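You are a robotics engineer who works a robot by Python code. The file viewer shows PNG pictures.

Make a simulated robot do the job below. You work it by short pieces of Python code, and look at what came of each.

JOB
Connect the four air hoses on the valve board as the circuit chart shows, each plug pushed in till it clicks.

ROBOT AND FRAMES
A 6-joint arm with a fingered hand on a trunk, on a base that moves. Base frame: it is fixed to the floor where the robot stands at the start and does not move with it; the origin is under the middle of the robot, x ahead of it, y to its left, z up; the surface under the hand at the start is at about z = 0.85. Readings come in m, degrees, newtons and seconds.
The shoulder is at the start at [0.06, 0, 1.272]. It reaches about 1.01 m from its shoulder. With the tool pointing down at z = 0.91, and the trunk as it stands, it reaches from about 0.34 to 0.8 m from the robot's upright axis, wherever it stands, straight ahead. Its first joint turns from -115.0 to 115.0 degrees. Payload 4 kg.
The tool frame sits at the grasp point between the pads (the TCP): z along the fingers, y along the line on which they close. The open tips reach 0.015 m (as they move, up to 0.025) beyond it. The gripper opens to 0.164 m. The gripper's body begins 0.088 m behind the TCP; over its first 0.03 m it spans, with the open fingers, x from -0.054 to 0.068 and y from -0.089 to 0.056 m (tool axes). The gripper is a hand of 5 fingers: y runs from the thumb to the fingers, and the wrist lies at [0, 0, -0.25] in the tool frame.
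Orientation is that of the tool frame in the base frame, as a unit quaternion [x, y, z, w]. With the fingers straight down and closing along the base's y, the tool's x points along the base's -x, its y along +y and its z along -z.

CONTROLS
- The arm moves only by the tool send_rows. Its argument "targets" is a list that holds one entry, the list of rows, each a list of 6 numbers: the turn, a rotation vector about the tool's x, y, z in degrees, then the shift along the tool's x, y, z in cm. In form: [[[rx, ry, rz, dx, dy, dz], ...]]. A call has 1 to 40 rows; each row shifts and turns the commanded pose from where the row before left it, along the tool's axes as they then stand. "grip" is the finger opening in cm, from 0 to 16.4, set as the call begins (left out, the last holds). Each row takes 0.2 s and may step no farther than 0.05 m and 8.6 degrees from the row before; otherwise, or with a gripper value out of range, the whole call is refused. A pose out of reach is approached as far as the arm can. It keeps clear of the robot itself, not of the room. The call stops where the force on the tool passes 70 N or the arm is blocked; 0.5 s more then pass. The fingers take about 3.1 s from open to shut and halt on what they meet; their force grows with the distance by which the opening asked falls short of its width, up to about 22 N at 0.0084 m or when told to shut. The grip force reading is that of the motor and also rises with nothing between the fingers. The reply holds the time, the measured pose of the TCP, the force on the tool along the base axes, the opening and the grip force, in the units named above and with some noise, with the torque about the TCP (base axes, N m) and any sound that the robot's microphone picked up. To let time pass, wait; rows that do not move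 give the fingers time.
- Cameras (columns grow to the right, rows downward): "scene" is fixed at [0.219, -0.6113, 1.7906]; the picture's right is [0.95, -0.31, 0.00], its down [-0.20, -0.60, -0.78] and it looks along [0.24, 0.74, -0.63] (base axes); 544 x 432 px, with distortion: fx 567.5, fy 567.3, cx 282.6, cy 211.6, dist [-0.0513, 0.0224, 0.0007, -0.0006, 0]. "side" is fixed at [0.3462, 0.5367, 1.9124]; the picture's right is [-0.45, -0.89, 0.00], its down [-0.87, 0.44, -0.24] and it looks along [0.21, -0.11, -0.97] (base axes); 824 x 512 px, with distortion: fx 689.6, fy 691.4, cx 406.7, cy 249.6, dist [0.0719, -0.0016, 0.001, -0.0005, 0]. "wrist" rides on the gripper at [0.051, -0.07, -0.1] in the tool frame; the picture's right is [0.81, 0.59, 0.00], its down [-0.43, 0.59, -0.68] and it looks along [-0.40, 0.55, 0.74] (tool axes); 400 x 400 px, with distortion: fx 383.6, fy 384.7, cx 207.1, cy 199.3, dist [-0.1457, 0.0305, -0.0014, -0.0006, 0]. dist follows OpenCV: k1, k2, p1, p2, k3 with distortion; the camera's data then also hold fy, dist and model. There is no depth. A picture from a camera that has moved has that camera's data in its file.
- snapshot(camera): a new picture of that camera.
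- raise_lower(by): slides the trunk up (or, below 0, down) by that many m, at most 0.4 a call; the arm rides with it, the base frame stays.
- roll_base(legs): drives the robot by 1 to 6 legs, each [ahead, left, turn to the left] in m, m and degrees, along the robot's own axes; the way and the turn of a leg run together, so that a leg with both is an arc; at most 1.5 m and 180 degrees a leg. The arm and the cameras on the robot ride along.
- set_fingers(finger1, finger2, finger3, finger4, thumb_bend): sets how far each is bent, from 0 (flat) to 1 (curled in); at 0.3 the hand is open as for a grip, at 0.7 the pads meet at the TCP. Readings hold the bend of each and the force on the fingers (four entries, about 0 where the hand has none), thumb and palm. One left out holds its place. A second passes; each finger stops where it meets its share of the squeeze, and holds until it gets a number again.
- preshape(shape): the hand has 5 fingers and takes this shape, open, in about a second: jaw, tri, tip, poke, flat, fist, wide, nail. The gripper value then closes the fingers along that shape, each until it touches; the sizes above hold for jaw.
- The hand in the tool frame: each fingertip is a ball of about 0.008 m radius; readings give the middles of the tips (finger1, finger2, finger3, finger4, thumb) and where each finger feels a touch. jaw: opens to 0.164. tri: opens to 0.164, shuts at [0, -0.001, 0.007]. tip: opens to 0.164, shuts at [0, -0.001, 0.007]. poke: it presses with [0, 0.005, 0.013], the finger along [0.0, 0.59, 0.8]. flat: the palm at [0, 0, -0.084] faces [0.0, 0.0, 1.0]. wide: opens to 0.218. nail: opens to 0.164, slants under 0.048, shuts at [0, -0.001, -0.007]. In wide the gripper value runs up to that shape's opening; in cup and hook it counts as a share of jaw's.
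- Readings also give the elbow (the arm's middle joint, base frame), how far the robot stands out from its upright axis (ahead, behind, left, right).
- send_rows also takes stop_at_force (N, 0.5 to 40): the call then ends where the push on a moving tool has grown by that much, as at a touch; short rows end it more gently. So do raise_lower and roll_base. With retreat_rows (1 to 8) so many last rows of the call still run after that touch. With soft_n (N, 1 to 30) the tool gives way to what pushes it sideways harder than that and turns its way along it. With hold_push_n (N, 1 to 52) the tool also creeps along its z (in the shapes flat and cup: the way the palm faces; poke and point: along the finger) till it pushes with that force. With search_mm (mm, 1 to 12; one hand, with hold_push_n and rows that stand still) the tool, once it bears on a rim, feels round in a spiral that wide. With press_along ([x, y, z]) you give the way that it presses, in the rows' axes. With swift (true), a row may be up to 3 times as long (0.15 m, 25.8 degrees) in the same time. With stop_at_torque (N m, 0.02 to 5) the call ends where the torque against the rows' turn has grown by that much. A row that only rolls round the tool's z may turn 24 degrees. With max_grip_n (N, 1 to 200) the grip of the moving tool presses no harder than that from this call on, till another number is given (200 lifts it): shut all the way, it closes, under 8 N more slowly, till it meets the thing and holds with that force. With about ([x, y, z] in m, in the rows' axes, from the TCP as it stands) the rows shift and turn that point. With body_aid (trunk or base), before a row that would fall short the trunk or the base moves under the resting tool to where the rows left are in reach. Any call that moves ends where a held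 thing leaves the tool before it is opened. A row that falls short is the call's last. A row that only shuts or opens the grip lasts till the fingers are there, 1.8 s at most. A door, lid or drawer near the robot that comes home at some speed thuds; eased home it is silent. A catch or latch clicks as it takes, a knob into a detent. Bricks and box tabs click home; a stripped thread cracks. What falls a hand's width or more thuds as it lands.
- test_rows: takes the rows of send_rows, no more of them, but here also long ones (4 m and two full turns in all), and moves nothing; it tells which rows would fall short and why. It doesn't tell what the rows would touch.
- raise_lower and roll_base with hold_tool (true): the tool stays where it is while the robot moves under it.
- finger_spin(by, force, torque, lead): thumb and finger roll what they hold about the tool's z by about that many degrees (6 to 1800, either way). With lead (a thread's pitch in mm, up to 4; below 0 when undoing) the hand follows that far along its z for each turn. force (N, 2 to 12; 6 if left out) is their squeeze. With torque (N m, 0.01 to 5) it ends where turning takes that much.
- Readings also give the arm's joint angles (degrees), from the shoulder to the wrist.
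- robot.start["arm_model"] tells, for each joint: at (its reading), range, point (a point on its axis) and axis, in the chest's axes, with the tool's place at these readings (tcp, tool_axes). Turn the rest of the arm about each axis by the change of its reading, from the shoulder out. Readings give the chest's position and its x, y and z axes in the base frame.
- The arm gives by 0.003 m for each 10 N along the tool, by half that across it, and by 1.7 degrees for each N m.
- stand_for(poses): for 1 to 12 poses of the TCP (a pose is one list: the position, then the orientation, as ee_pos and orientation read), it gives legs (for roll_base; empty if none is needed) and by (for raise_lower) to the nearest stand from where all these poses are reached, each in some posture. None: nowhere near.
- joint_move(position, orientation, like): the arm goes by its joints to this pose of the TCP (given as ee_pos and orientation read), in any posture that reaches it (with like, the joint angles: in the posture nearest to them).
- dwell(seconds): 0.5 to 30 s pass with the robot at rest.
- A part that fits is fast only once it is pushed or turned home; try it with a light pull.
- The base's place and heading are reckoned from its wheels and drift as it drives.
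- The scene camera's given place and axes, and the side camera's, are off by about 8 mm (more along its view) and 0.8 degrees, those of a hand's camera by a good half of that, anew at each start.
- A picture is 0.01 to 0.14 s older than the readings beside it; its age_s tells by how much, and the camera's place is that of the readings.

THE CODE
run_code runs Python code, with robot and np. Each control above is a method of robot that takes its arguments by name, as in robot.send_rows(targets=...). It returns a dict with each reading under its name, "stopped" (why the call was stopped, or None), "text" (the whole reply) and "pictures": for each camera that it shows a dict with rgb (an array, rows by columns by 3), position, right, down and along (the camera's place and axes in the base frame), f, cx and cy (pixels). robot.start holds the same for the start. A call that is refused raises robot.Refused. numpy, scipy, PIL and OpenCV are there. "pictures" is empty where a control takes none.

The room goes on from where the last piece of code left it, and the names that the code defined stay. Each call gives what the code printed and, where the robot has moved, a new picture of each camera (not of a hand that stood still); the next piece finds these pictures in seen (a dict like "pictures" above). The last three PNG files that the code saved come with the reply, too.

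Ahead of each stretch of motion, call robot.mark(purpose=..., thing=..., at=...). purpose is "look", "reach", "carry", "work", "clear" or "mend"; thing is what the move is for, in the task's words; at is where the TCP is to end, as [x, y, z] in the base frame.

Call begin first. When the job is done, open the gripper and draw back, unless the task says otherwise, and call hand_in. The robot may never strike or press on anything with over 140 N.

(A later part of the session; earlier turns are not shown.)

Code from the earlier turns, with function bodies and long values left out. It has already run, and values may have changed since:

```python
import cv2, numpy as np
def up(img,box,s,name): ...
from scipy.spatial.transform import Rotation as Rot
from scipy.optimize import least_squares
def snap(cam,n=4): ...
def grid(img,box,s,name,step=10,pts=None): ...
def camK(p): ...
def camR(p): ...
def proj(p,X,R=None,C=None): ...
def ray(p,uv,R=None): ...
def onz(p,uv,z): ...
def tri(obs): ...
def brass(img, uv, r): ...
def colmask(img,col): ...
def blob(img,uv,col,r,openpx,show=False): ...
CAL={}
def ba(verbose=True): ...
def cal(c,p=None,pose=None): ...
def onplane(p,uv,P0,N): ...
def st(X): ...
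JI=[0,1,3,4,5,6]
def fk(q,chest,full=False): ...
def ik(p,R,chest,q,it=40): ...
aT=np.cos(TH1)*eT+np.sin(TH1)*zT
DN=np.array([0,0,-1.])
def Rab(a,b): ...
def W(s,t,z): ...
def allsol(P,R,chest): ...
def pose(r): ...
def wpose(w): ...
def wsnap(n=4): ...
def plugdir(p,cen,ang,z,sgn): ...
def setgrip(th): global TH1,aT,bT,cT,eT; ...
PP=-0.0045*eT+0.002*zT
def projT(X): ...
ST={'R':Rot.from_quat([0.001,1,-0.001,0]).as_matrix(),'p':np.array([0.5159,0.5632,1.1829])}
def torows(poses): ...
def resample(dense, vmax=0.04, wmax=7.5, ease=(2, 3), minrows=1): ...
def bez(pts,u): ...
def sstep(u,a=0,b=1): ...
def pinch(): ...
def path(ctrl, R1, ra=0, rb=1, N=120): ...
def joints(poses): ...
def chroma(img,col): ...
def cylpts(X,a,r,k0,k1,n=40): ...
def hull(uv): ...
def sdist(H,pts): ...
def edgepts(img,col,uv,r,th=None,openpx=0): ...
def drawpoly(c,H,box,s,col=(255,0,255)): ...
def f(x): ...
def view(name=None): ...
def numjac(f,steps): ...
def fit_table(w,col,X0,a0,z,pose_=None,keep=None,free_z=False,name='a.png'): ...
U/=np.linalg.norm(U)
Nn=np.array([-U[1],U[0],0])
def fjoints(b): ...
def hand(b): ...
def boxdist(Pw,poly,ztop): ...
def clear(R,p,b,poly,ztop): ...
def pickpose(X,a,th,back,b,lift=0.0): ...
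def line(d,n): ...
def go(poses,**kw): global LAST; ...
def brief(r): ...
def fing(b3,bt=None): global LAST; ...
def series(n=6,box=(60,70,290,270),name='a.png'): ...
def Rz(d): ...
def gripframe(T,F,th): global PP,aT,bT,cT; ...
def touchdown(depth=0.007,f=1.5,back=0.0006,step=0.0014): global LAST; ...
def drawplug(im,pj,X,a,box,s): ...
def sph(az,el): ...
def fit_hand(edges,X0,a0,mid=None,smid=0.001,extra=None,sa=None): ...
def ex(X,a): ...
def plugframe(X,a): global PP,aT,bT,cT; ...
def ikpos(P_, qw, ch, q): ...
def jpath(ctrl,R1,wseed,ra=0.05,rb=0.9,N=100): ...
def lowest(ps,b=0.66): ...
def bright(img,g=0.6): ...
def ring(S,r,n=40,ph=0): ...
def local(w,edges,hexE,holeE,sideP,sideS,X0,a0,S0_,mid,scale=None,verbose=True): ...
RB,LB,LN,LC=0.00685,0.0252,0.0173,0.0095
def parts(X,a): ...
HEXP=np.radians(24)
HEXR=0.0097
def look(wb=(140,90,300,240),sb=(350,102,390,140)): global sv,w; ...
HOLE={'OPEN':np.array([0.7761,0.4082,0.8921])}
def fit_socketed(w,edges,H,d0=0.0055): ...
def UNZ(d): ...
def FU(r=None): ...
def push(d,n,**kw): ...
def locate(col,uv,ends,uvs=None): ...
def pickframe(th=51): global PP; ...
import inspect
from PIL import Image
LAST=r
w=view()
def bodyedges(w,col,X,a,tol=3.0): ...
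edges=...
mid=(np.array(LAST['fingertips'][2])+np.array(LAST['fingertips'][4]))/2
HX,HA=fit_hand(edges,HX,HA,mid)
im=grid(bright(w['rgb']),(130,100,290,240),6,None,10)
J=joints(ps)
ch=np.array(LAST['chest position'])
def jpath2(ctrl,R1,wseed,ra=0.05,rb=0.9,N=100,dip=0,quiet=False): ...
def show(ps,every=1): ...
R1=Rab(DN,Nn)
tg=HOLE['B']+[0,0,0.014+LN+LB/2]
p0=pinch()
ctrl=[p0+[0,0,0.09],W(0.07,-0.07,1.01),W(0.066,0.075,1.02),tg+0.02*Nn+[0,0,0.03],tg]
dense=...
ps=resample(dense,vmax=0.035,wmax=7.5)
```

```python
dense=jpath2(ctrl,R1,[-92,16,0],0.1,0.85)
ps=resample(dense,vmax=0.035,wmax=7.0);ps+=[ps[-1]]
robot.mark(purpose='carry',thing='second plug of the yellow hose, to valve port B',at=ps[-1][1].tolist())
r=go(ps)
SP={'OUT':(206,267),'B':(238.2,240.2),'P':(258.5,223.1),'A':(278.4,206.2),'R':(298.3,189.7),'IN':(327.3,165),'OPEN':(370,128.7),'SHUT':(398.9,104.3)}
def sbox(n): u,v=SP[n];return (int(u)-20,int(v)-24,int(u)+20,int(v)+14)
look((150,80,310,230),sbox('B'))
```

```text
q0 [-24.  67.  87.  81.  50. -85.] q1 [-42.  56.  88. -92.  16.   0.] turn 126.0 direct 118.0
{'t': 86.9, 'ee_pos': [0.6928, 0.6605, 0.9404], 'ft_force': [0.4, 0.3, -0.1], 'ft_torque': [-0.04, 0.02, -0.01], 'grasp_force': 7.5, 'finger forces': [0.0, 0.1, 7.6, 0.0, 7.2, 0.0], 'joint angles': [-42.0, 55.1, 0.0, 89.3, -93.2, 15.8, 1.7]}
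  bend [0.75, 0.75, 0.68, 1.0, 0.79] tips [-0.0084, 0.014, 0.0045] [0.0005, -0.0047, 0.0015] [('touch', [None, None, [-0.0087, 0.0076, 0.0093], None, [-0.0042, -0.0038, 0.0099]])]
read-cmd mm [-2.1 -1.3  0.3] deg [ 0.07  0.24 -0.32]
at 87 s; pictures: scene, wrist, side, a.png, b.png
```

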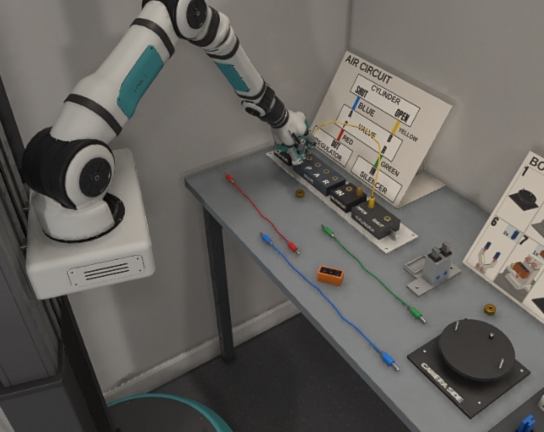

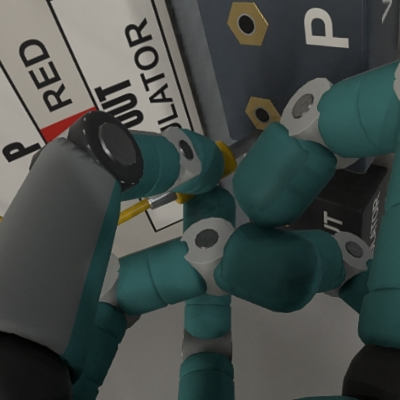

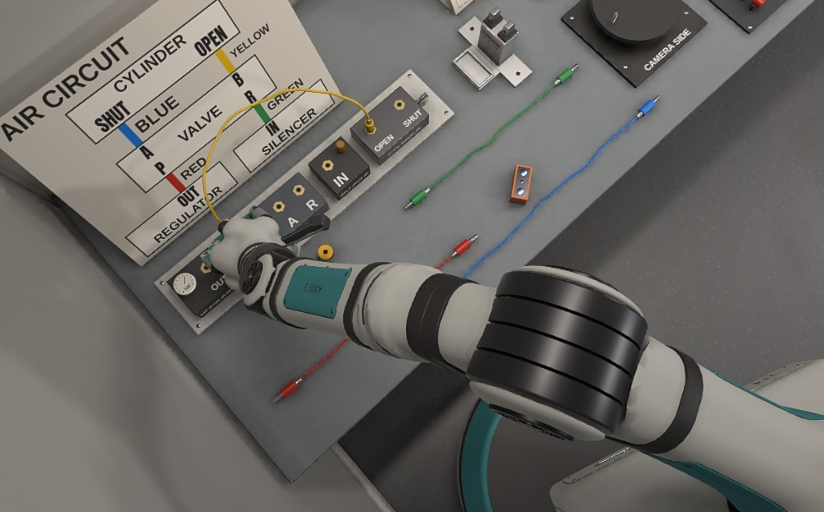

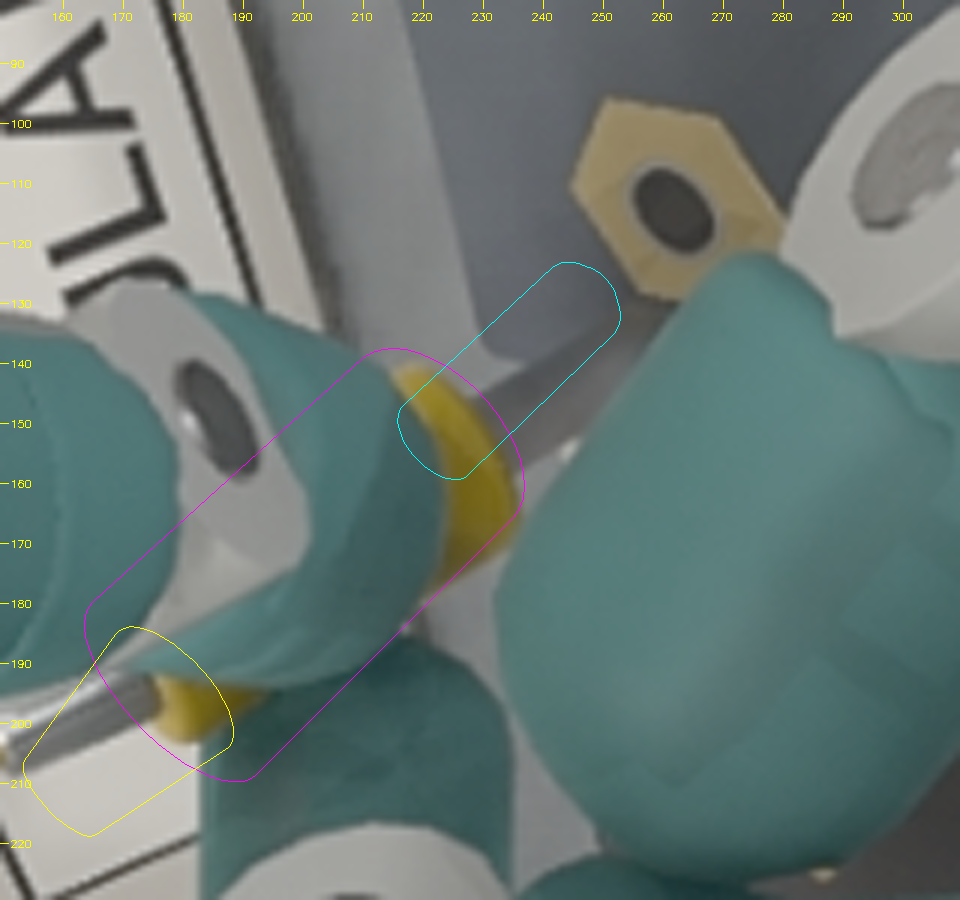

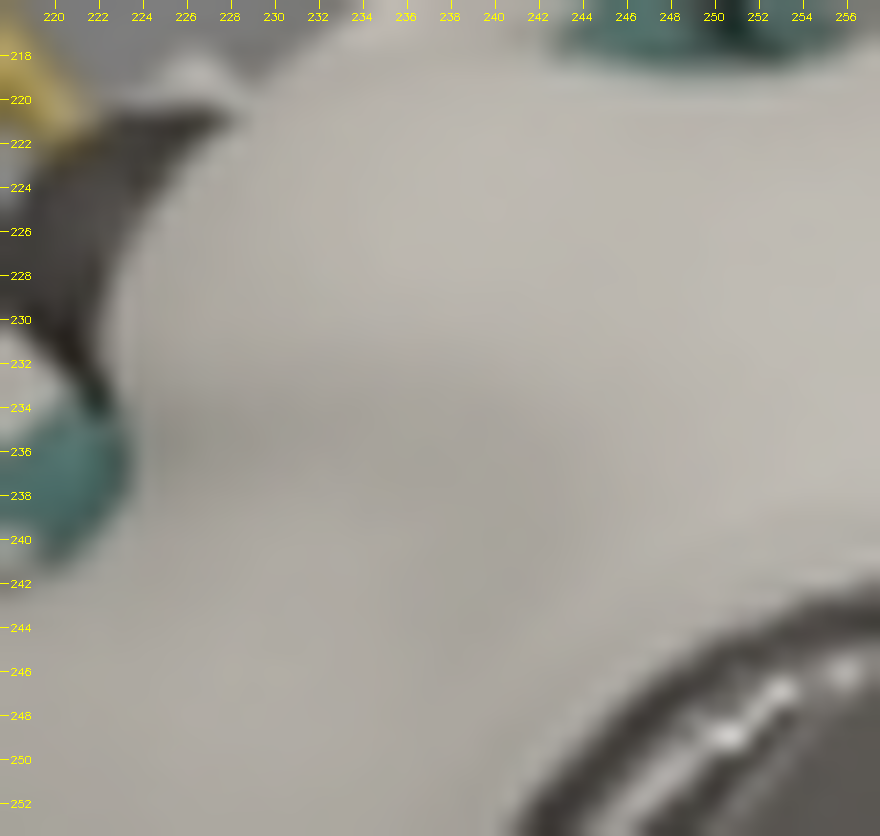

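```python
print(LAST['text'])
w=view();av=snap('scene',6)
grid(bright(w['rgb'],0.55),(110,110,290,235),7,'a.png',10)
uv=proj(cal('scene'),HOLE['B'])[0];print(uv)
grid(bright(av['rgb'],0.7),(int(uv[0])-35,int(uv[1])-45,int(uv[0])+35,int(uv[1])+20),14,'b.png',5)
```

```text
t: 86.9
ee_pos: [0.6928, 0.6605, 0.9404]
orientation: [-0.308, 0.89, -0.017, 0.335]
ft_force: [0.4, 0.3, -0.1]
ft_torque: [-0.04, 0.02, -0.01]
finger_gap: 0.0274
grasp_force: 7.5
shape: fingers
bend: [0.75, 0.75, 0.68, 1.0, 0.79]
finger forces: [0.0, 0.1, 7.6, 0.0, 7.2, 0.0]
fingertips: [[0.0261, -0.0075, -0.0325], [0.0163, 0.0217, -0.0319], [-0.0084, 0.014, 0.0045], [0.0197, 0.0066, -0.0468], [0.0005, -0.0047, 0.0015]]
touch: [-, -, [-0.0087, 0.0076, 0.0093], -, [-0.0042, -0.0038, 0.0099]]
joint angles: [-42.0, 55.1, 0.0, 89.3, -93.2, 15.8, 1.7]
elbow: [0.3411, 0.4342, 1.4423]
joints allow a turn about the tool's z of: [170.0, -170.0]
trunk travel left (down, up): [-0.8, 0.19]
robot x, y, heading: [0.0472, 0.225, 0.0]
stands out: [0.662, 0.329, 0.49, 0.309]
chest position: [0.0514, 0.2293, 1.2717]
chest axes: [[1.0, -0.0018, -0.0016], [0.0018, 1.0, -0.0026], [0.0016, 0.0026, 1.0]]
[308.8503 157.8498]
at 87 s; pictures: a.png, b.png
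```

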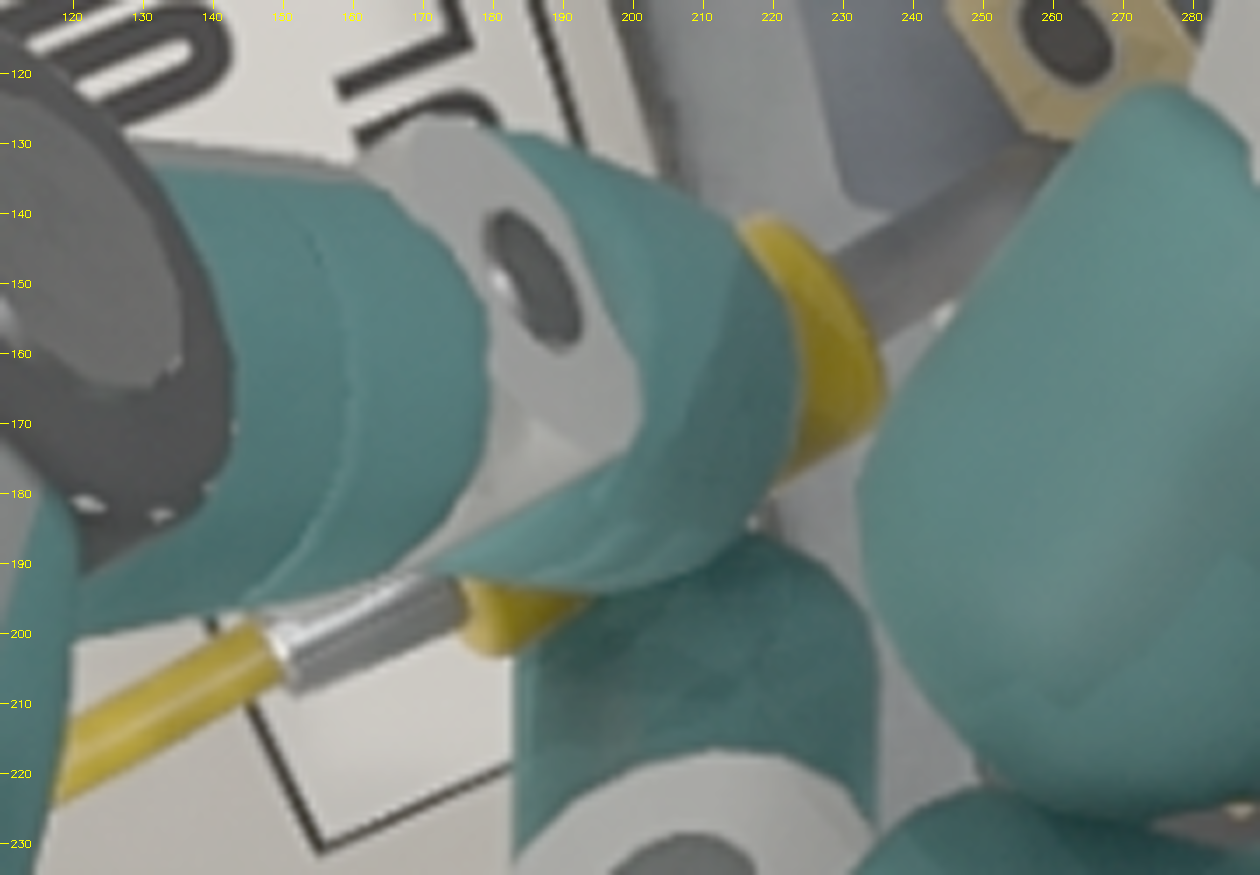

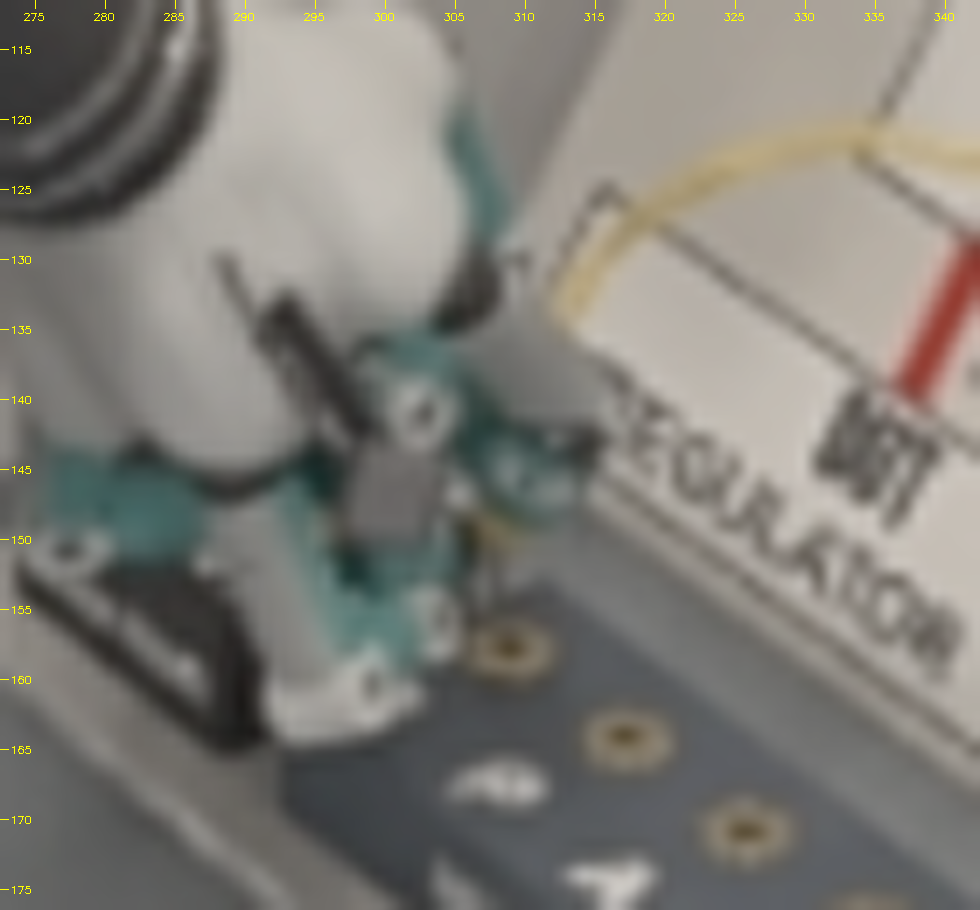

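```python
edges={'body':np.array([(216.5,141.3),(220,140.3),(224,142.5),(229,148),(233,156),(235.8,164),(235,169.5),(228,174.5),(221,178.5),(192,197),(186,201.5),(181,203),(177,200.5)]),
 'nose':np.array([(230,146.3),(240,139.3),(250,133),(236,159),(242,155)]),
 'collar':np.array([(152.5,208.5),(160,205.5),(170,201.5),(175,199.5),(149,203)])}
def touches(r): return [np.array(t,float) for t in (r['touch'][2],r['touch'][4]) if t is not None]
def axd(Pt,X,a): d=Pt-X;return np.linalg.norm(d-a*(d@a))
TT=touches(LAST)
X_,a_=fit_hand(edges,HX,HA);print([axd(t,X_,a_) for t in TT],[(t-X_)@a_ for t in TT])
X2,a2=fit_hand(edges,HX,HA,extra=lambda X,a:np.array([(axd(t,X,a)-0.0066)/0.0005 for t in TT]));print([axd(t,X2,a2) for t in TT],[(t-X2)@a2 for t in TT])
box=(110,110,290,235);im=grid(bright(w['rgb'],0.55),box,7,None,10);drawplug(im,projT,X2,a2,box,7);Image.fromarray(im).save('a.png')
for X,a in((X_,a_),(X2,a2)):
    aw=ST['R']@a;tip=ST['p']+ST['R']@(X+a*(LB/2+LN));d=HOLE['B']-tip
    print('nose dir',np.degrees(np.arcsin([aw@U,aw@Nn])).round(1),'hole-tip',np.round([d@U*1e3,d@Nn*1e3,d[2]*1e3],1),proj(cal('scene'),tip),proj(cal('scene'),tip-aw*LN))
print(proj(cal('wrist',w,w['est']),HOLE['B']),proj(cal('wrist',w,w['cmd']),HOLE['B']))
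```

```text
hand fit [-0.006   0.0043  0.0134] az/el [21.9 32.3] sd [0.3 0.4 0.6] [2.5 2.7] res 0.87
[np.float64(0.004959688720337812), np.float64(0.008447724767886583)] [np.float64(-0.0032566120658728227), np.float64(-0.0030017627695093202)]
hand fit [-0.0054  0.0033  0.012 ] az/el [26.9 37. ] sd [0.2 0.3 0.5] [2.2 2. ] res 1.01
[np.float64(0.005551972666451319), np.float64(0.006872438175703129)] [np.float64(-0.002434855113259083), np.float64(-0.0029850430854755994)]
nose dir [  0.3 -18.3] hole-tip [  4.    3.9 -11.9] [[307.0069 154.1676]] [[308.6565 148.7043]]
nose dir [ -3.7 -13.5] hole-tip [  4.9   2.6 -12.2] [[307.2004 153.7723]] [[308.7024 148.5416]]
[[265.3112 110.458 ]] [[266.8038 110.508 ]]
at 87 s; pictures: a.png
```

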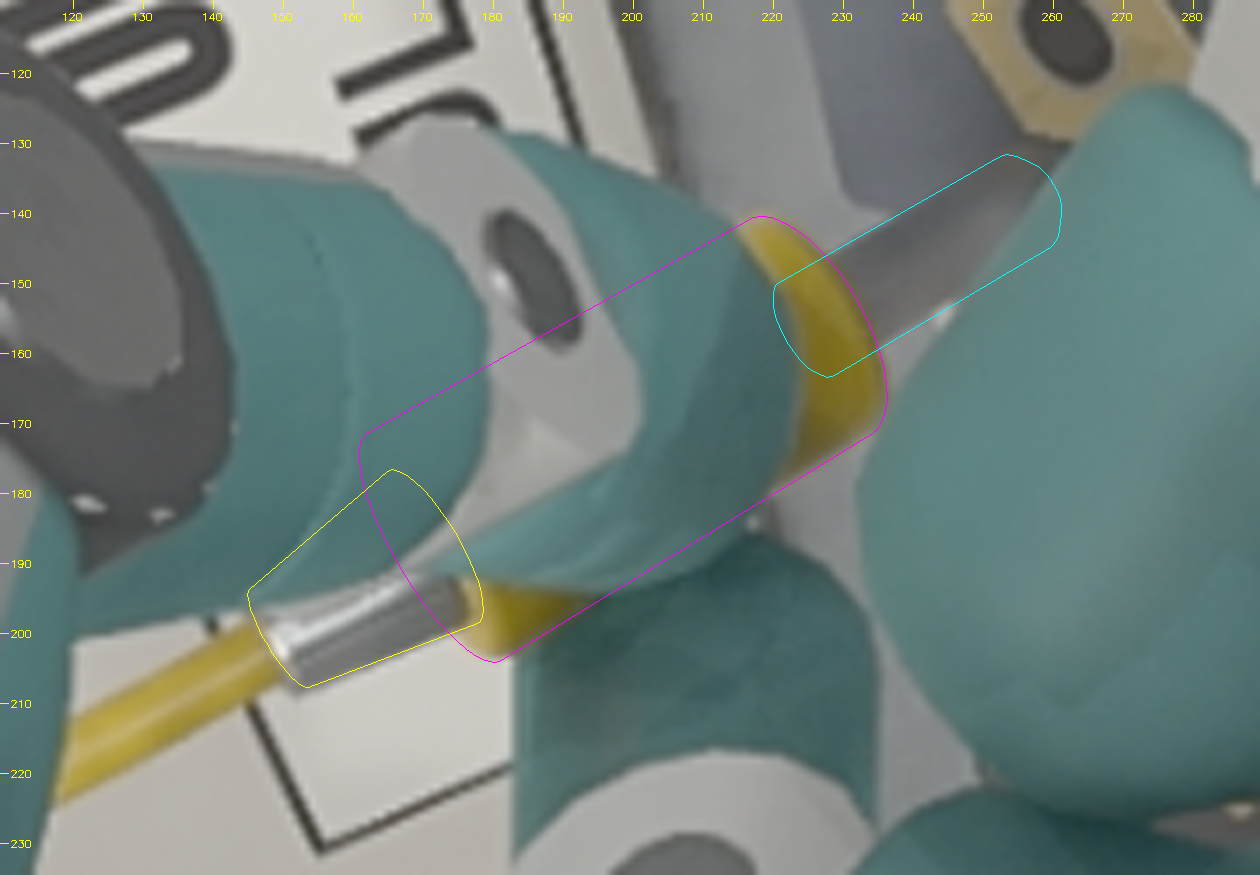

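```python
for n in ['OUT','B','P','A','R','IN','SHUT']: HOLE[n]=CAL['X'][n]+(HOLE['OPEN']-CAL['X']['OPEN'])
def holec(img,uv,r=12):
    s=8;x0=int(uv[0])-r;y0=int(uv[1])-r
    c=cv2.resize(img[y0:y0+2*r+1,x0:x0+2*r+1].astype(np.float32),None,fx=s,fy=s,interpolation=cv2.INTER_CUBIC)[...,0]
    lo=np.percentile(c,4);hi=np.percentile(c,70);m=(c<lo+0.45*(hi-lo)).astype(np.uint8)
    cs,_=cv2.findContours(m,cv2.RETR_EXTERNAL,cv2.CHAIN_APPROX_NONE);ctr=(float((uv[0]-x0+.5)*s),float((uv[1]-y0+.5)*s))
    k=max(cs,key=lambda q:cv2.pointPolygonTest(q,ctr,True));(cx,cy),(A_,B_),an=cv2.fitEllipse(k)
    return np.array([x0+(cx+0.5)/s-0.5,y0+(cy+0.5)/s-0.5]),round(A_/s,1),round(B_/s,1)
def handoff(w,obs,sp=0.002):
    # shift of the board, as the wrist camera sees it from the commanded pose
    c=cal('wrist',w,(w['est'][0],w['cmd'][1]))
    def f(d): return np.concatenate([(proj(c,HOLE[n]+d)[0]-uv)/0.3 for n,uv in obs.items()]+[d/sp])
    s=least_squares(f,np.zeros(3),x_scale=1e-3,jac=numjac(f,[1e-4]*3));sd=np.sqrt(np.diag(np.linalg.inv(s.jac.T@s.jac)))
    print('board shift U,N,z mm',np.round([s.x@U*1e3,s.x@Nn*1e3,s.x[2]*1e3],2),'sd',(sd*1e3).round(1),'res',(s.fun[:-3]*0.3).round(2));return s.x
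hb=holec(w['rgb'],(262,114));hp=holec(w['rgb'],(247,24));print(hb,hp)
dB=handoff(w,{'B':hb[0],'P':hp[0]})
HX=0.35*X_+0.65*X2;HA=sph(np.radians(25),np.radians(35.5));plugframe(HX,HA)
R1=Rab(DN,Nn)
VB=np.array([[0.04,-0.0445],[0.202,-0.0445],[0.202,0.022],[0.04,0.022]]);RG=np.array([[-0.062,-0.0445],[0.022,-0.0445],[0.022,0.022],[-0.062,0.022]])
for h in (0.004,-0.0055,-0.010):
    p=HOLE['B']+[0,0,h+LN+LB/2]-R1@PP;print(h,clear(R1,p,0.69,VB,0.887),clear(R1,p,0.69,RG,0.887))
tg=HOLE['B']+dB+[0,0,0.005+LN+LB/2]
ps=resample(path([tg+[0,0,0.002],tg],R1),vmax=0.004,wmax=4,ease=(1,1));show(ps)
```

```text
(array([261.8613, 114.8556]), 10.9, 16.3) (array([245.957,  24.087]), 13.7, 18.8)
board shift U,N,z mm [-3.5   3.57 -0.92] sd [0.3 0.4 0.5] res [ 0.15  0.14 -0.12 -0.14]
0.004 {'f1': 23.0, 'f2': 19.4, 'f3': 37.1, 'f4': 48.6, 'th': 39.0} {'f1': 71.0, 'f2': 27.5, 'f3': 47.4, 'f4': 65.9, 'th': 64.2}
-0.0055 {'f1': 14.1, 'f2': 11.4, 'f3': 27.6, 'f4': 39.5, 'th': 29.5} {'f1': 65.9, 'f2': 21.8, 'f3': 38.7, 'f4': 59.0, 'th': 58.4}
-0.01 {'f1': 10.0, 'f2': 8.2, 'f3': 23.1, 'f4': 35.2, 'th': 25.0} {'f1': 63.8, 'f2': 19.8, 'f3': 34.5, 'f4': 55.9, 'th': 56.0}
0 [0.058 0.004] 0.932 a [-0.03 -0.23 -0.97] z [ 0.    0.66 -0.75] 0.073 [ -42.   56.   89. -102.   17.   10.]
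1 [0.058 0.004] 0.93 a [-0.02 -0.16 -0.99] z [ 0.    0.71 -0.71] 0.066 [ -43.   57.   91. -116.   21.   24.]
2 [0.058 0.003] 0.928 a [-0.01 -0.1  -1.  ] z [ 0.    0.75 -0.66] 0.058 [ -44.   58.   92. -126.   25.   33.]
3 [0.058 0.003] 0.927 a [-0.   -0.03 -1.  ] z [ 0.    0.79 -0.61] 0.051 [ -44.   59.   93. -132.   30.   40.]
4 [0.058 0.003] 0.926 a [ 0. -0. -1.] z [-0.    0.81 -0.58] 0.047 [ -44.   59.   94. -135.   33.   42.]
at 87 s; pictures: none, as the robot has not moved
```

```python
dB=-0.0026*U+0.0032*Nn+np.array([0,0,-0.0007])
tg=HOLE['B']+dB+[0,0,0.005+LN+LB/2]
ps=resample(path([tg+[0,0,0.002],tg],R1),vmax=0.004,wmax=4,ease=(1,1));ps+=[ps[-1]]
robot.mark(purpose='carry',thing='second plug of the yellow hose, to valve port B',at=ps[-1][1].tolist())
r=go(ps)
look((130,80,310,230),sbox('B'))
```

```text
{'t': 88.7, 'ee_pos': [0.6918, 0.6592, 0.9299], 'ft_force': [-0.1, 0.2, 1.1], 'ft_torque': [0.01, 0.03, -0.04], 'grasp_force': 7.3, 'finger forces': [0.0, 0.0, 7.4, 0.0, 7.2, 0.1], 'joint angles': [-44.1, 58.7, 0.0, 94.8, -135.6, 33.0, 42.8]}
  bend [0.75, 0.75, 0.68, 1.0, 0.79] tips [-0.0086, 0.014, 0.003] [0.0005, -0.0047, 0.0015] [('touch', [None, None, [-0.0089, 0.007, 0.0094], None, [-0.0042, -0.0036, 0.0095]])]
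read-cmd mm [-0.5 -0.8 -0.7] deg [-0.03 -0.09 -0.26]
at 89 s; pictures: scene, wrist, side, a.png, b.png
```

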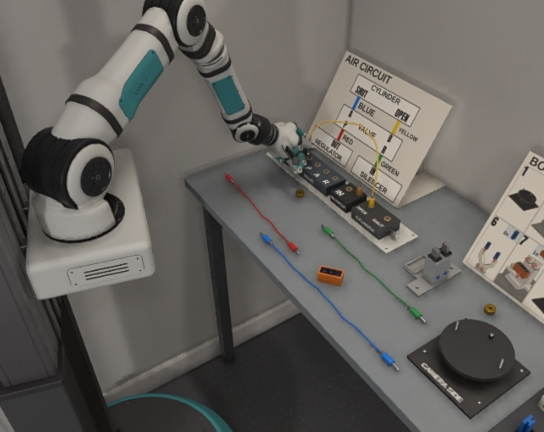

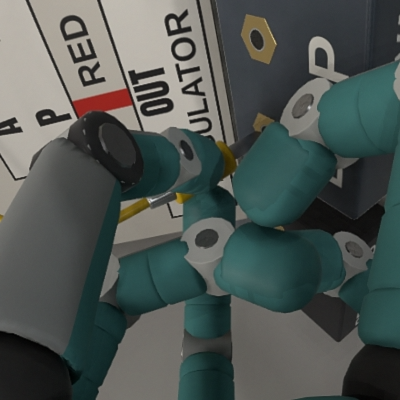

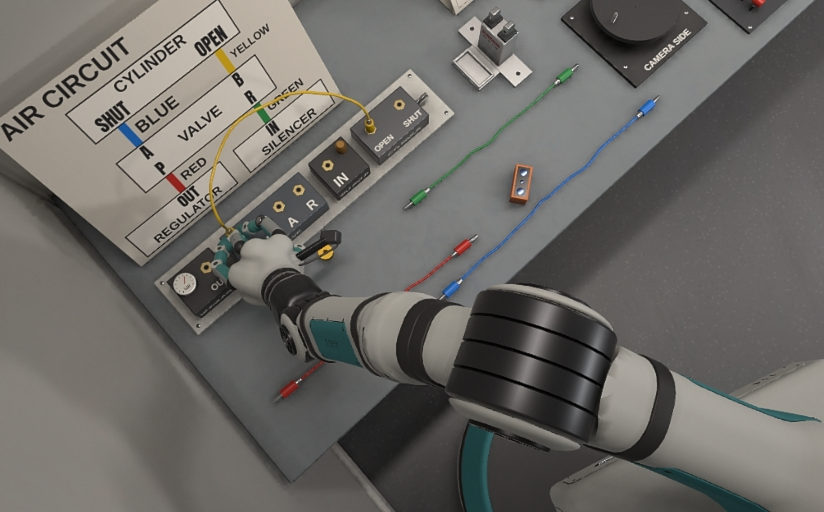

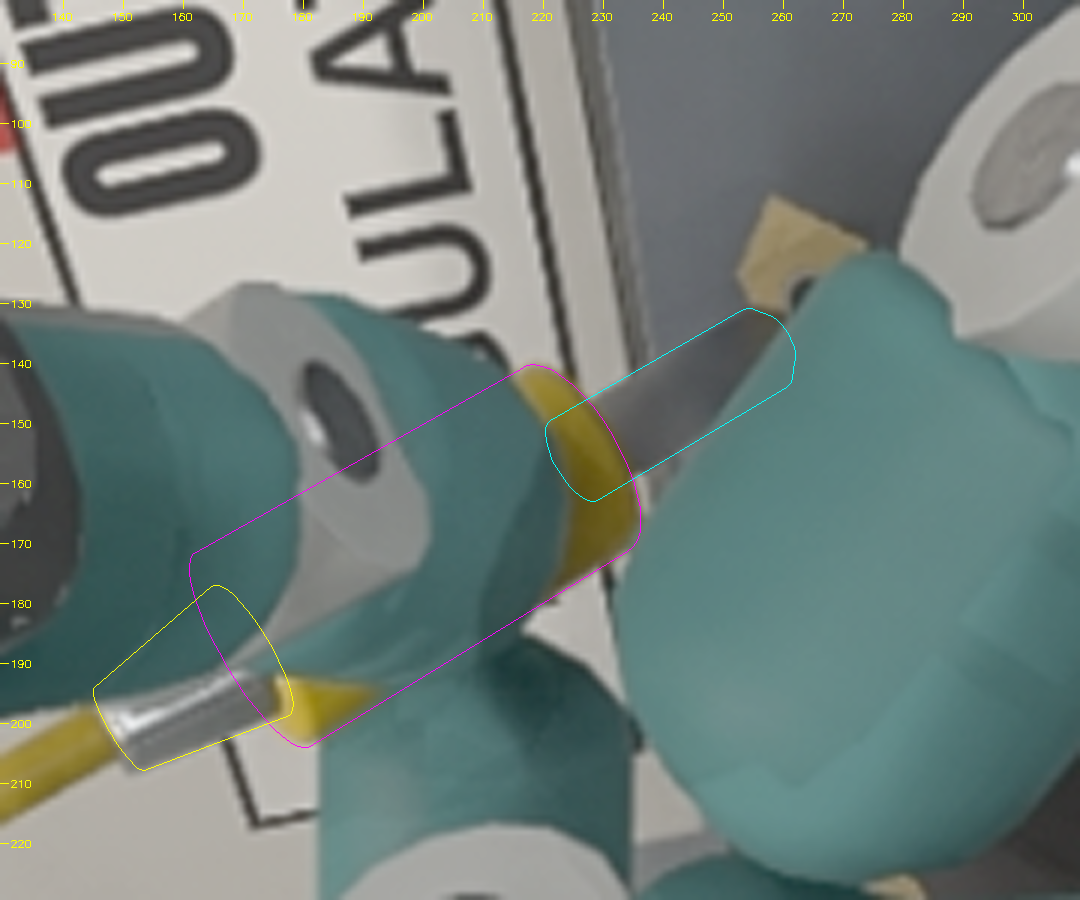

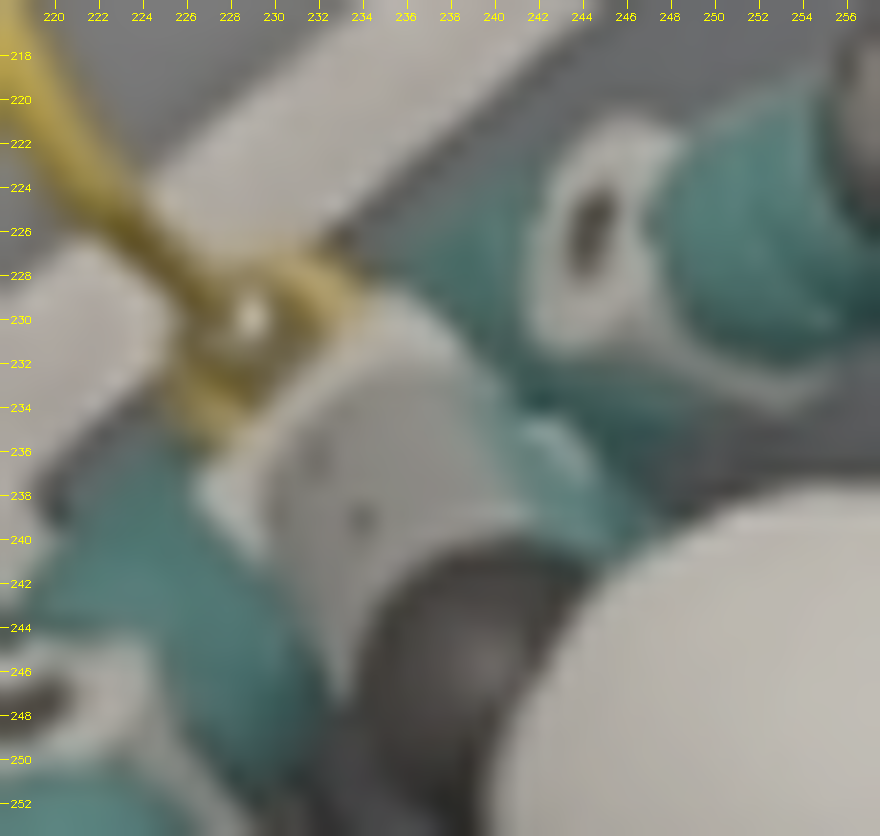

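```python
def local2(w,edges,holes,hexes,sideP,X0,a0,TT=None,target=None,sp=0.002,scale=1.0,sceneP=(),sideE=None):
    Rt,pt=w['est'][0],w['cmd'][1];c=cal('wrist',w,(Rt,pt));sdc=cal('side');scc=cal('scene')
    off=np.mean([np.array(SP[n])-proj(sdc,HOLE[n])[0] for n in {target,*holes}],0)
    def f(x):
        X=x[:3];a=sph(x[3],x[4]);d=x[5:8];P_=parts(X,a)
        r=[sdist(hull(projT(P_[n])),E)/0.7 for n,E in edges.items()]
        if TT is not None: r.append([(axd(t,X,a)-0.0066)/0.0008 for t in TT])
        for n,uv in holes.items(): r.append((proj(c,HOLE[n]+d)[0]-uv)/0.35)
        for n,E in hexes.items(): r.append(sdist(hull(proj(c,ring(HOLE[n]+d,HEXR,6,HEXP))),np.array(E,float))/0.7)
        for kk,uv,sg in sideP: r.append((proj(sdc,pt-d+Rt@(X+a*kk))[0]+off-uv)/sg)
        if sideE is not None: r.append(sdist(hull(proj(sdc,pt-d+P_['body']@Rt.T)+off),np.array(sideE,float))/0.35)
        r.append(d/sp)
        return np.concatenate(r)
    x0=np.r_[X0,np.arctan2(a0[1],a0[0]),np.arcsin(a0[2]),0,0,0];stp=[1e-4]*3+[3e-3]*2+[1e-4]*3
    s=least_squares(f,x0,x_scale=np.array(stp)*10,loss='soft_l1',f_scale=1.5,jac=numjac(f,stp));x=s.x
    X=x[:3];a=sph(x[3],x[4]);d=x[5:8];tip=pt+Rt@(X+a*(LB/2+LN));aw=Rt@a;e=HOLE[target]+d-tip
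    C=np.linalg.inv(s.jac.T@s.jac)
    def g(x): return HOLE[target]+x[5:8]-(pt+Rt@(x[:3]+sph(x[3],x[4])*(LB/2+LN)))
    Jg=np.array([U,Nn,[0,0,1]])@numjac(g,stp)(x)
    print('X',X.round(4),'az/el',np.degrees(x[3:5]).round(1),'shift UNz',np.round([d@U*1e3,d@Nn*1e3,d[2]*1e3],1),'res',np.abs(s.fun).mean().round(2),'off',off.round(2))
    print('  hole - tip (U,N,z) mm',np.round([e@U*1e3,e@Nn*1e3,e[2]*1e3],2),'sd',(np.sqrt(np.diag(Jg@C@Jg.T))*1e3).round(1),'nose dir U,N deg',np.degrees([aw@U,aw@Nn]).round(1))
    print('  side: rear',(proj(sdc,pt-d+Rt@(X-a*LB/2))[0]+off).round(1),'collar end',(proj(sdc,pt-d+Rt@(X-a*(LB/2+LC)))[0]+off).round(1))
    return X,a,d
hp=holec(w['rgb'],(256,38));print(hp,HEXP)
hexB={'B':[(258,112.2),(255.2,118.5),(252.3,124.8),(255,129.5),(266,115.6),(273,119.3)]}
TT=touches(LAST)
Xa,aa,da=local2(w,edges,{'P':hp[0]},hexB,[],HX,HA,TT,'B')
Xb,ab,db=local2(w,edges,{'P':hp[0]},hexB,[(-LB/2,(229.7,231.4),0.5),(-LB/2-LC,(227.6,229.2),0.8)],HX,HA,TT,'B')
box=sbox('B');sv=snap('side',8);im=grid(bright(sv['rgb'],0.7),box,22,None,2)
sdc=cal('side');off=np.array(SP['B'])-proj(sdc,HOLE['B'])[0]
drawplug(im,lambda Q:proj(sdc,ST['p']-db+Q@w['est'][0].T)+off,Xb,ab,box,22);Image.fromarray(im).save('b.png')
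box=(200,10,310,190);im=grid(bright(w['rgb']),box,6,None,10);drawplug(im,projT,Xb,ab,box,6);c=cal('wrist',w,(w['est'][0],ST['p']))
for n in 'BP':
    drawpoly(im,hull(proj(c,ring(HOLE[n]+db,HEXR,6,HEXP))),box,6);drawpoly(im,hull(proj(c,ring(HOLE[n]+db,0.003))),box,6)
Image.fromarray(im).save('a.png')
```

```text
(array([256.5473,  39.2667]), 11.3, 20.3) 0.4188790204786391
X [-0.0055  0.0035  0.0123] az/el [25.5 35.7] shift UNz [-3.9  3.9 -0.9] res 0.77 off [-0.28  0.06]
  hole - tip (U,N,z) mm [-1.3   0.76 -5.27] sd [1.3 1.7 0.8] nose dir U,N deg [-0.4  0.3]
  side: rear [231.2 231.6] collar end [229.5 229.9]
X [-0.0057  0.0038  0.0128] az/el [21.8 32. ] shift UNz [-3.7  3.5 -0.5] res 0.74 off [-0.28  0.06]
  hole - tip (U,N,z) mm [-2.3   1.8  -4.78] sd [1.4 1.9 0.7] nose dir U,N deg [ 2.7 -3.4]
  side: rear [229.9 231.5] collar end [227.6 229.7]
at 89 s; pictures: b.png, a.png
```

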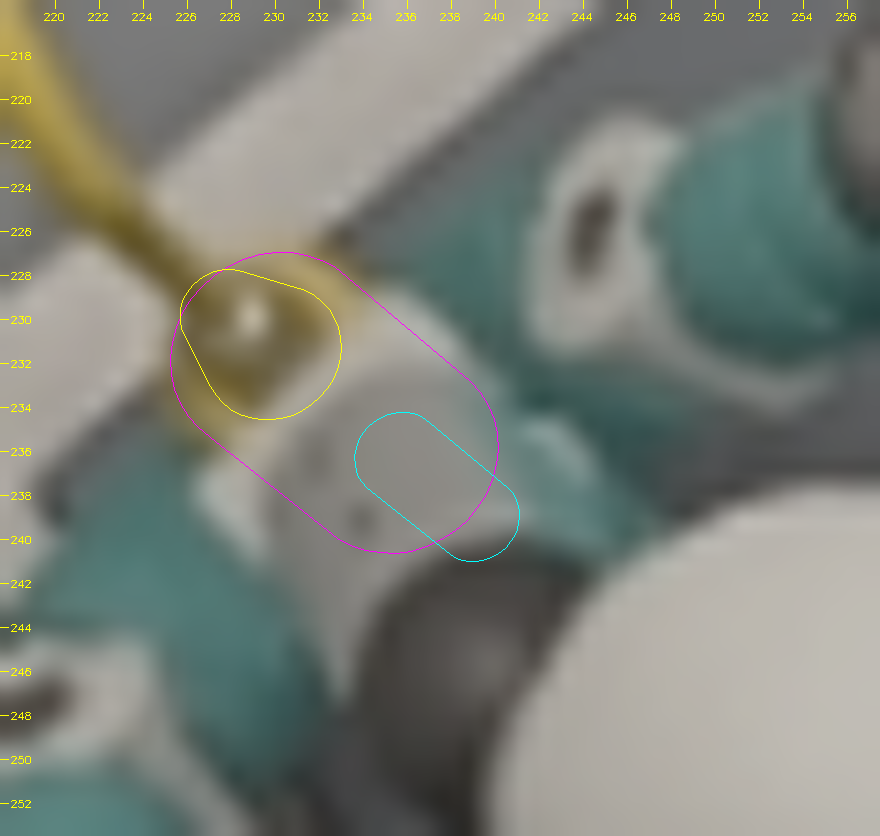

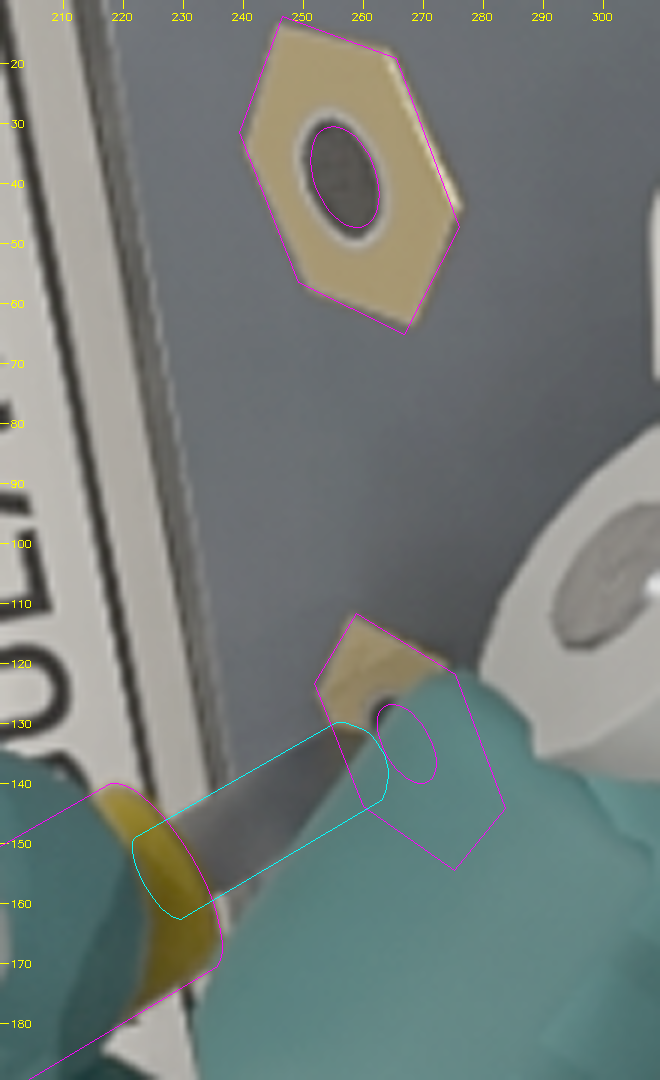

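```python
d1=-0.0010*U+0.0006*Nn
p0=ST['p'].copy();ps=[(ST['R'],p0+d1*min(1,(i+1)/2)+np.array([0,0,-0.0015*(i+1)])) for i in range(8)]
robot.mark(purpose='work',thing='push the second yellow plug into valve port B',at=ps[-1][1].tolist())
r=go(ps,stop_at_force=3);print(FU(r),(ST['p']-p0)*1e3)
look((130,80,310,230),sbox('B'))
```

```text
{'t': 91.1, 'stopped': "stopped in row 8: the force on the tool changed by as much as was asked; the commanded pose now lies on the row's line, as far along as the tool got", 'ee_pos': [0.6927, 0.6606, 0.9217], 'ft_force': [-0.1, -1.2, 0.5], 'ft_torque': [-0.03, -0.04, -0.02], 'grasp_force': 7.8, 'finger forces': [0.0, 0.0, 8.0, 0.0, 8.4, 0.0], 'joint angles': [-44.3, 60.2, 0.0, 93.7, -135.6, 33.2, 42.9]}
  bend [0.75, 0.75, 0.68, 1.0, 0.79] tips [-0.0087, 0.0117, 0.004] [0.0005, -0.0047, 0.0015] [('touch', [None, None, [-0.0095, 0.0067, 0.0102], None, [-0.0044, -0.0046, 0.0094]])]
read-cmd mm [ 0.1 -0.6 -0.3] deg [-0.03 -0.09 -0.26]
[ 1.1 -0.4  0.5] [ 0.2943  1.1284 -8.5457]
at 91 s; pictures: scene, wrist, side, a.png, b.png
```

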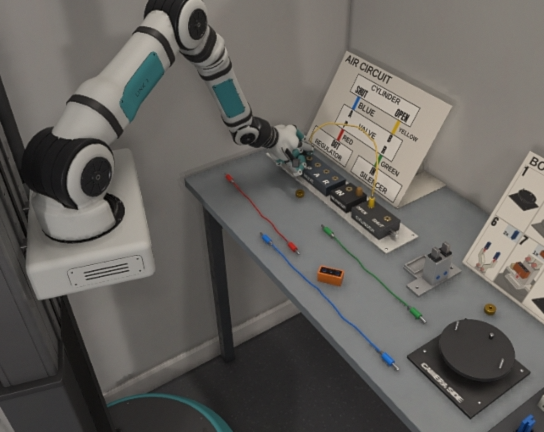

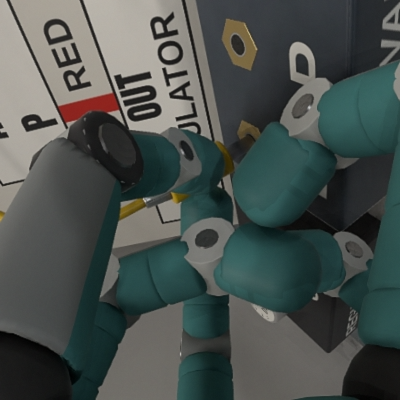

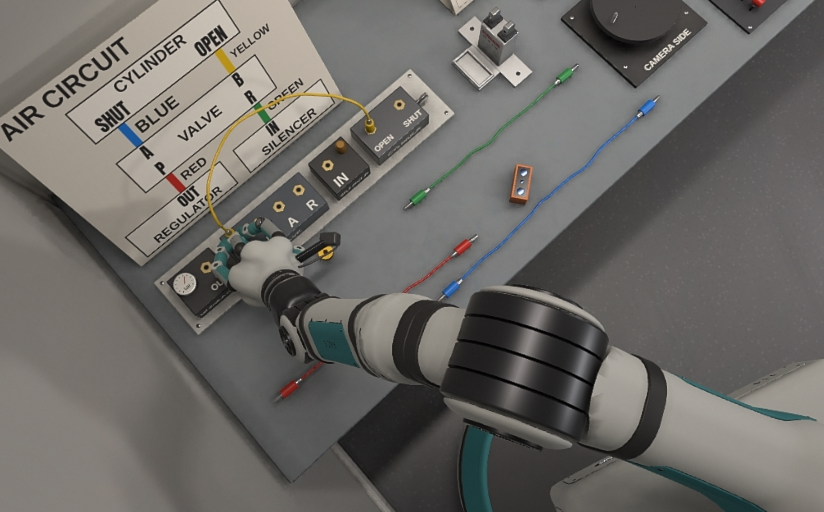

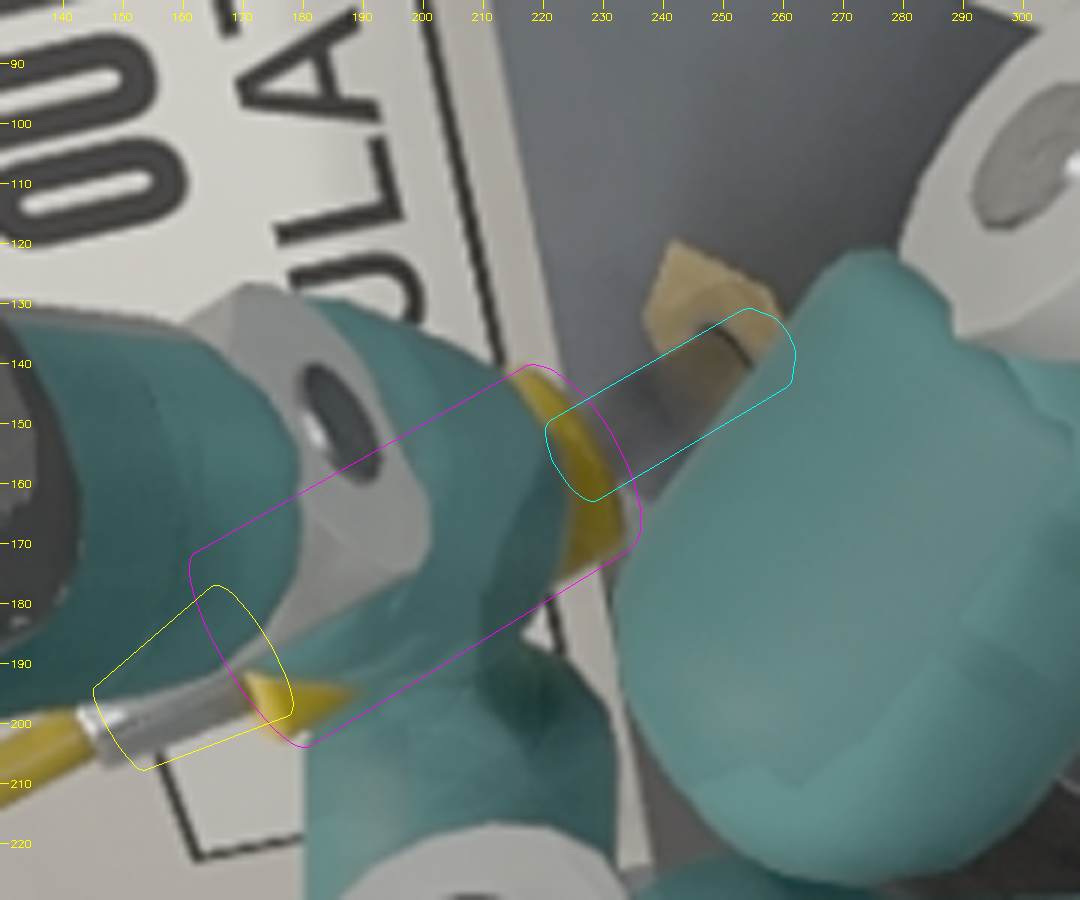

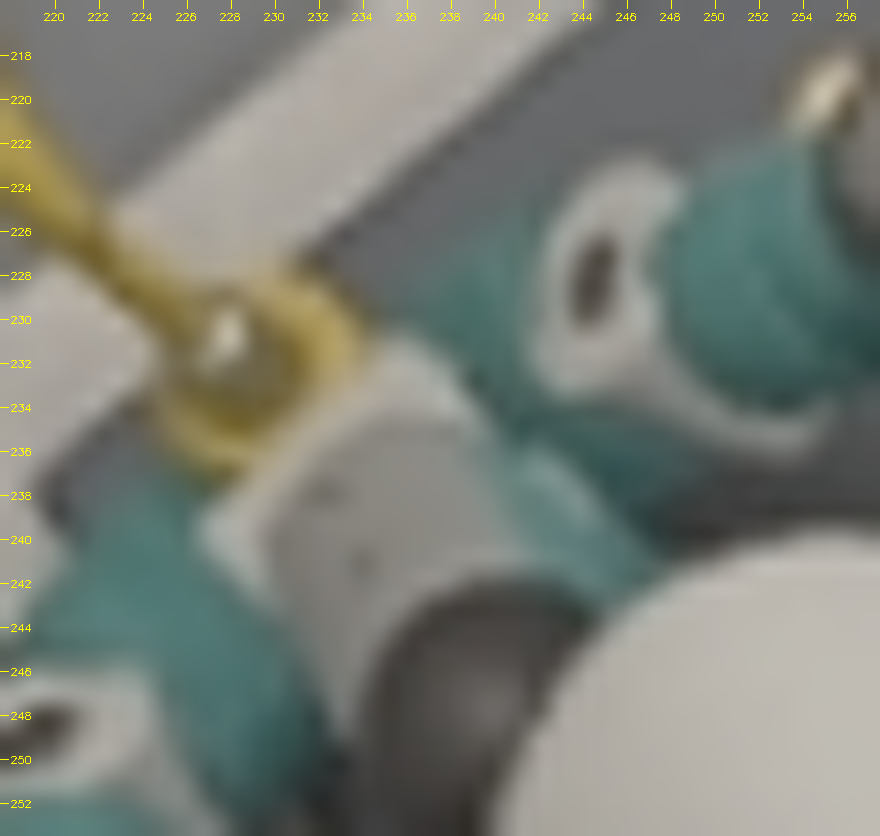

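```python
w=view();sv=snap('side',8)
hp=holec(w['rgb'],(238,43));print(hp)
edges={'body':np.array([(216,141.3),(219.5,141.8),(224,146.5),(229,153),(232,160),(233.5,167),(232.5,170.5),(226,174),(221,176.5),(189,196),(183,199.5),(177,202.5),(173,199)]),
 'nose':np.array([(228,146.5),(236,142),(238,162)]),
 'collar':np.array([(147,207.3),(155,205),(165,201),(170,199),(143,199.5)])}
hexB={'B':[(242,119.2),(239.3,125.5),(236.5,131.5),(239,138),(250,123.4),(257,127),(260,133)]}
TT=touches(LAST)
Xb,ab,db=local2(w,edges,{'P':hp[0]},hexB,[(-LB/2,(229.3,232.6),0.4),(-LB/2-LC,(226.8,230.3),0.8)],HX,HA,TT,'B')
sdc=cal('side');off=np.array(SP['B'])-proj(sdc,HOLE['B'])[0]
for h in (0.0425,0.0395,0.037): print(h,proj(sdc,HOLE['B']+[0,0,h])+off, [ (proj(sdc,HOLE['B']+[0,0,h]+0.001*v)-proj(sdc,HOLE['B']+[0,0,h])).round(2) for v in (U,Nn)])
box=(130,100,290,230);im=grid(bright(w['rgb']),box,7,None,10);drawplug(im,projT,Xb,ab,box,7);c=cal('wrist',w,(w['est'][0],ST['p']))
drawpoly(im,hull(proj(c,ring(HOLE['B']+db,HEXR,6,HEXP))),box,7);drawpoly(im,hull(proj(c,ring(HOLE['B']+db,0.0035))),box,7)
Image.fromarray(im).save('a.png')
```

```text
(array([237.337 ,  44.4182]), 11.1, 21.1)
X [-0.0062  0.0026  0.0116] az/el [20.2 26.5] shift UNz [-2.8  2.5  0.6] res 0.92 off [-0.28  0.06]
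  hole - tip (U,N,z) mm [-2.17  3.41  3.12] sd [1.7 2.2 0.8] nose dir U,N deg [ 4.3 -8.9]
  side: rear [229.6 232.4] collar end [226.9 230.3]
0.0425 [[230.8574 232.8304]] [array([[ 0.54, -0.45]]), array([[-0.43, -0.49]])]
0.0395 [[231.3957 233.3705]] [array([[ 0.54, -0.45]]), array([[-0.43, -0.49]])]
0.037 [[231.8419 233.8182]] [array([[ 0.54, -0.45]]), array([[-0.43, -0.49]])]
at 91 s; pictures: a.png
```

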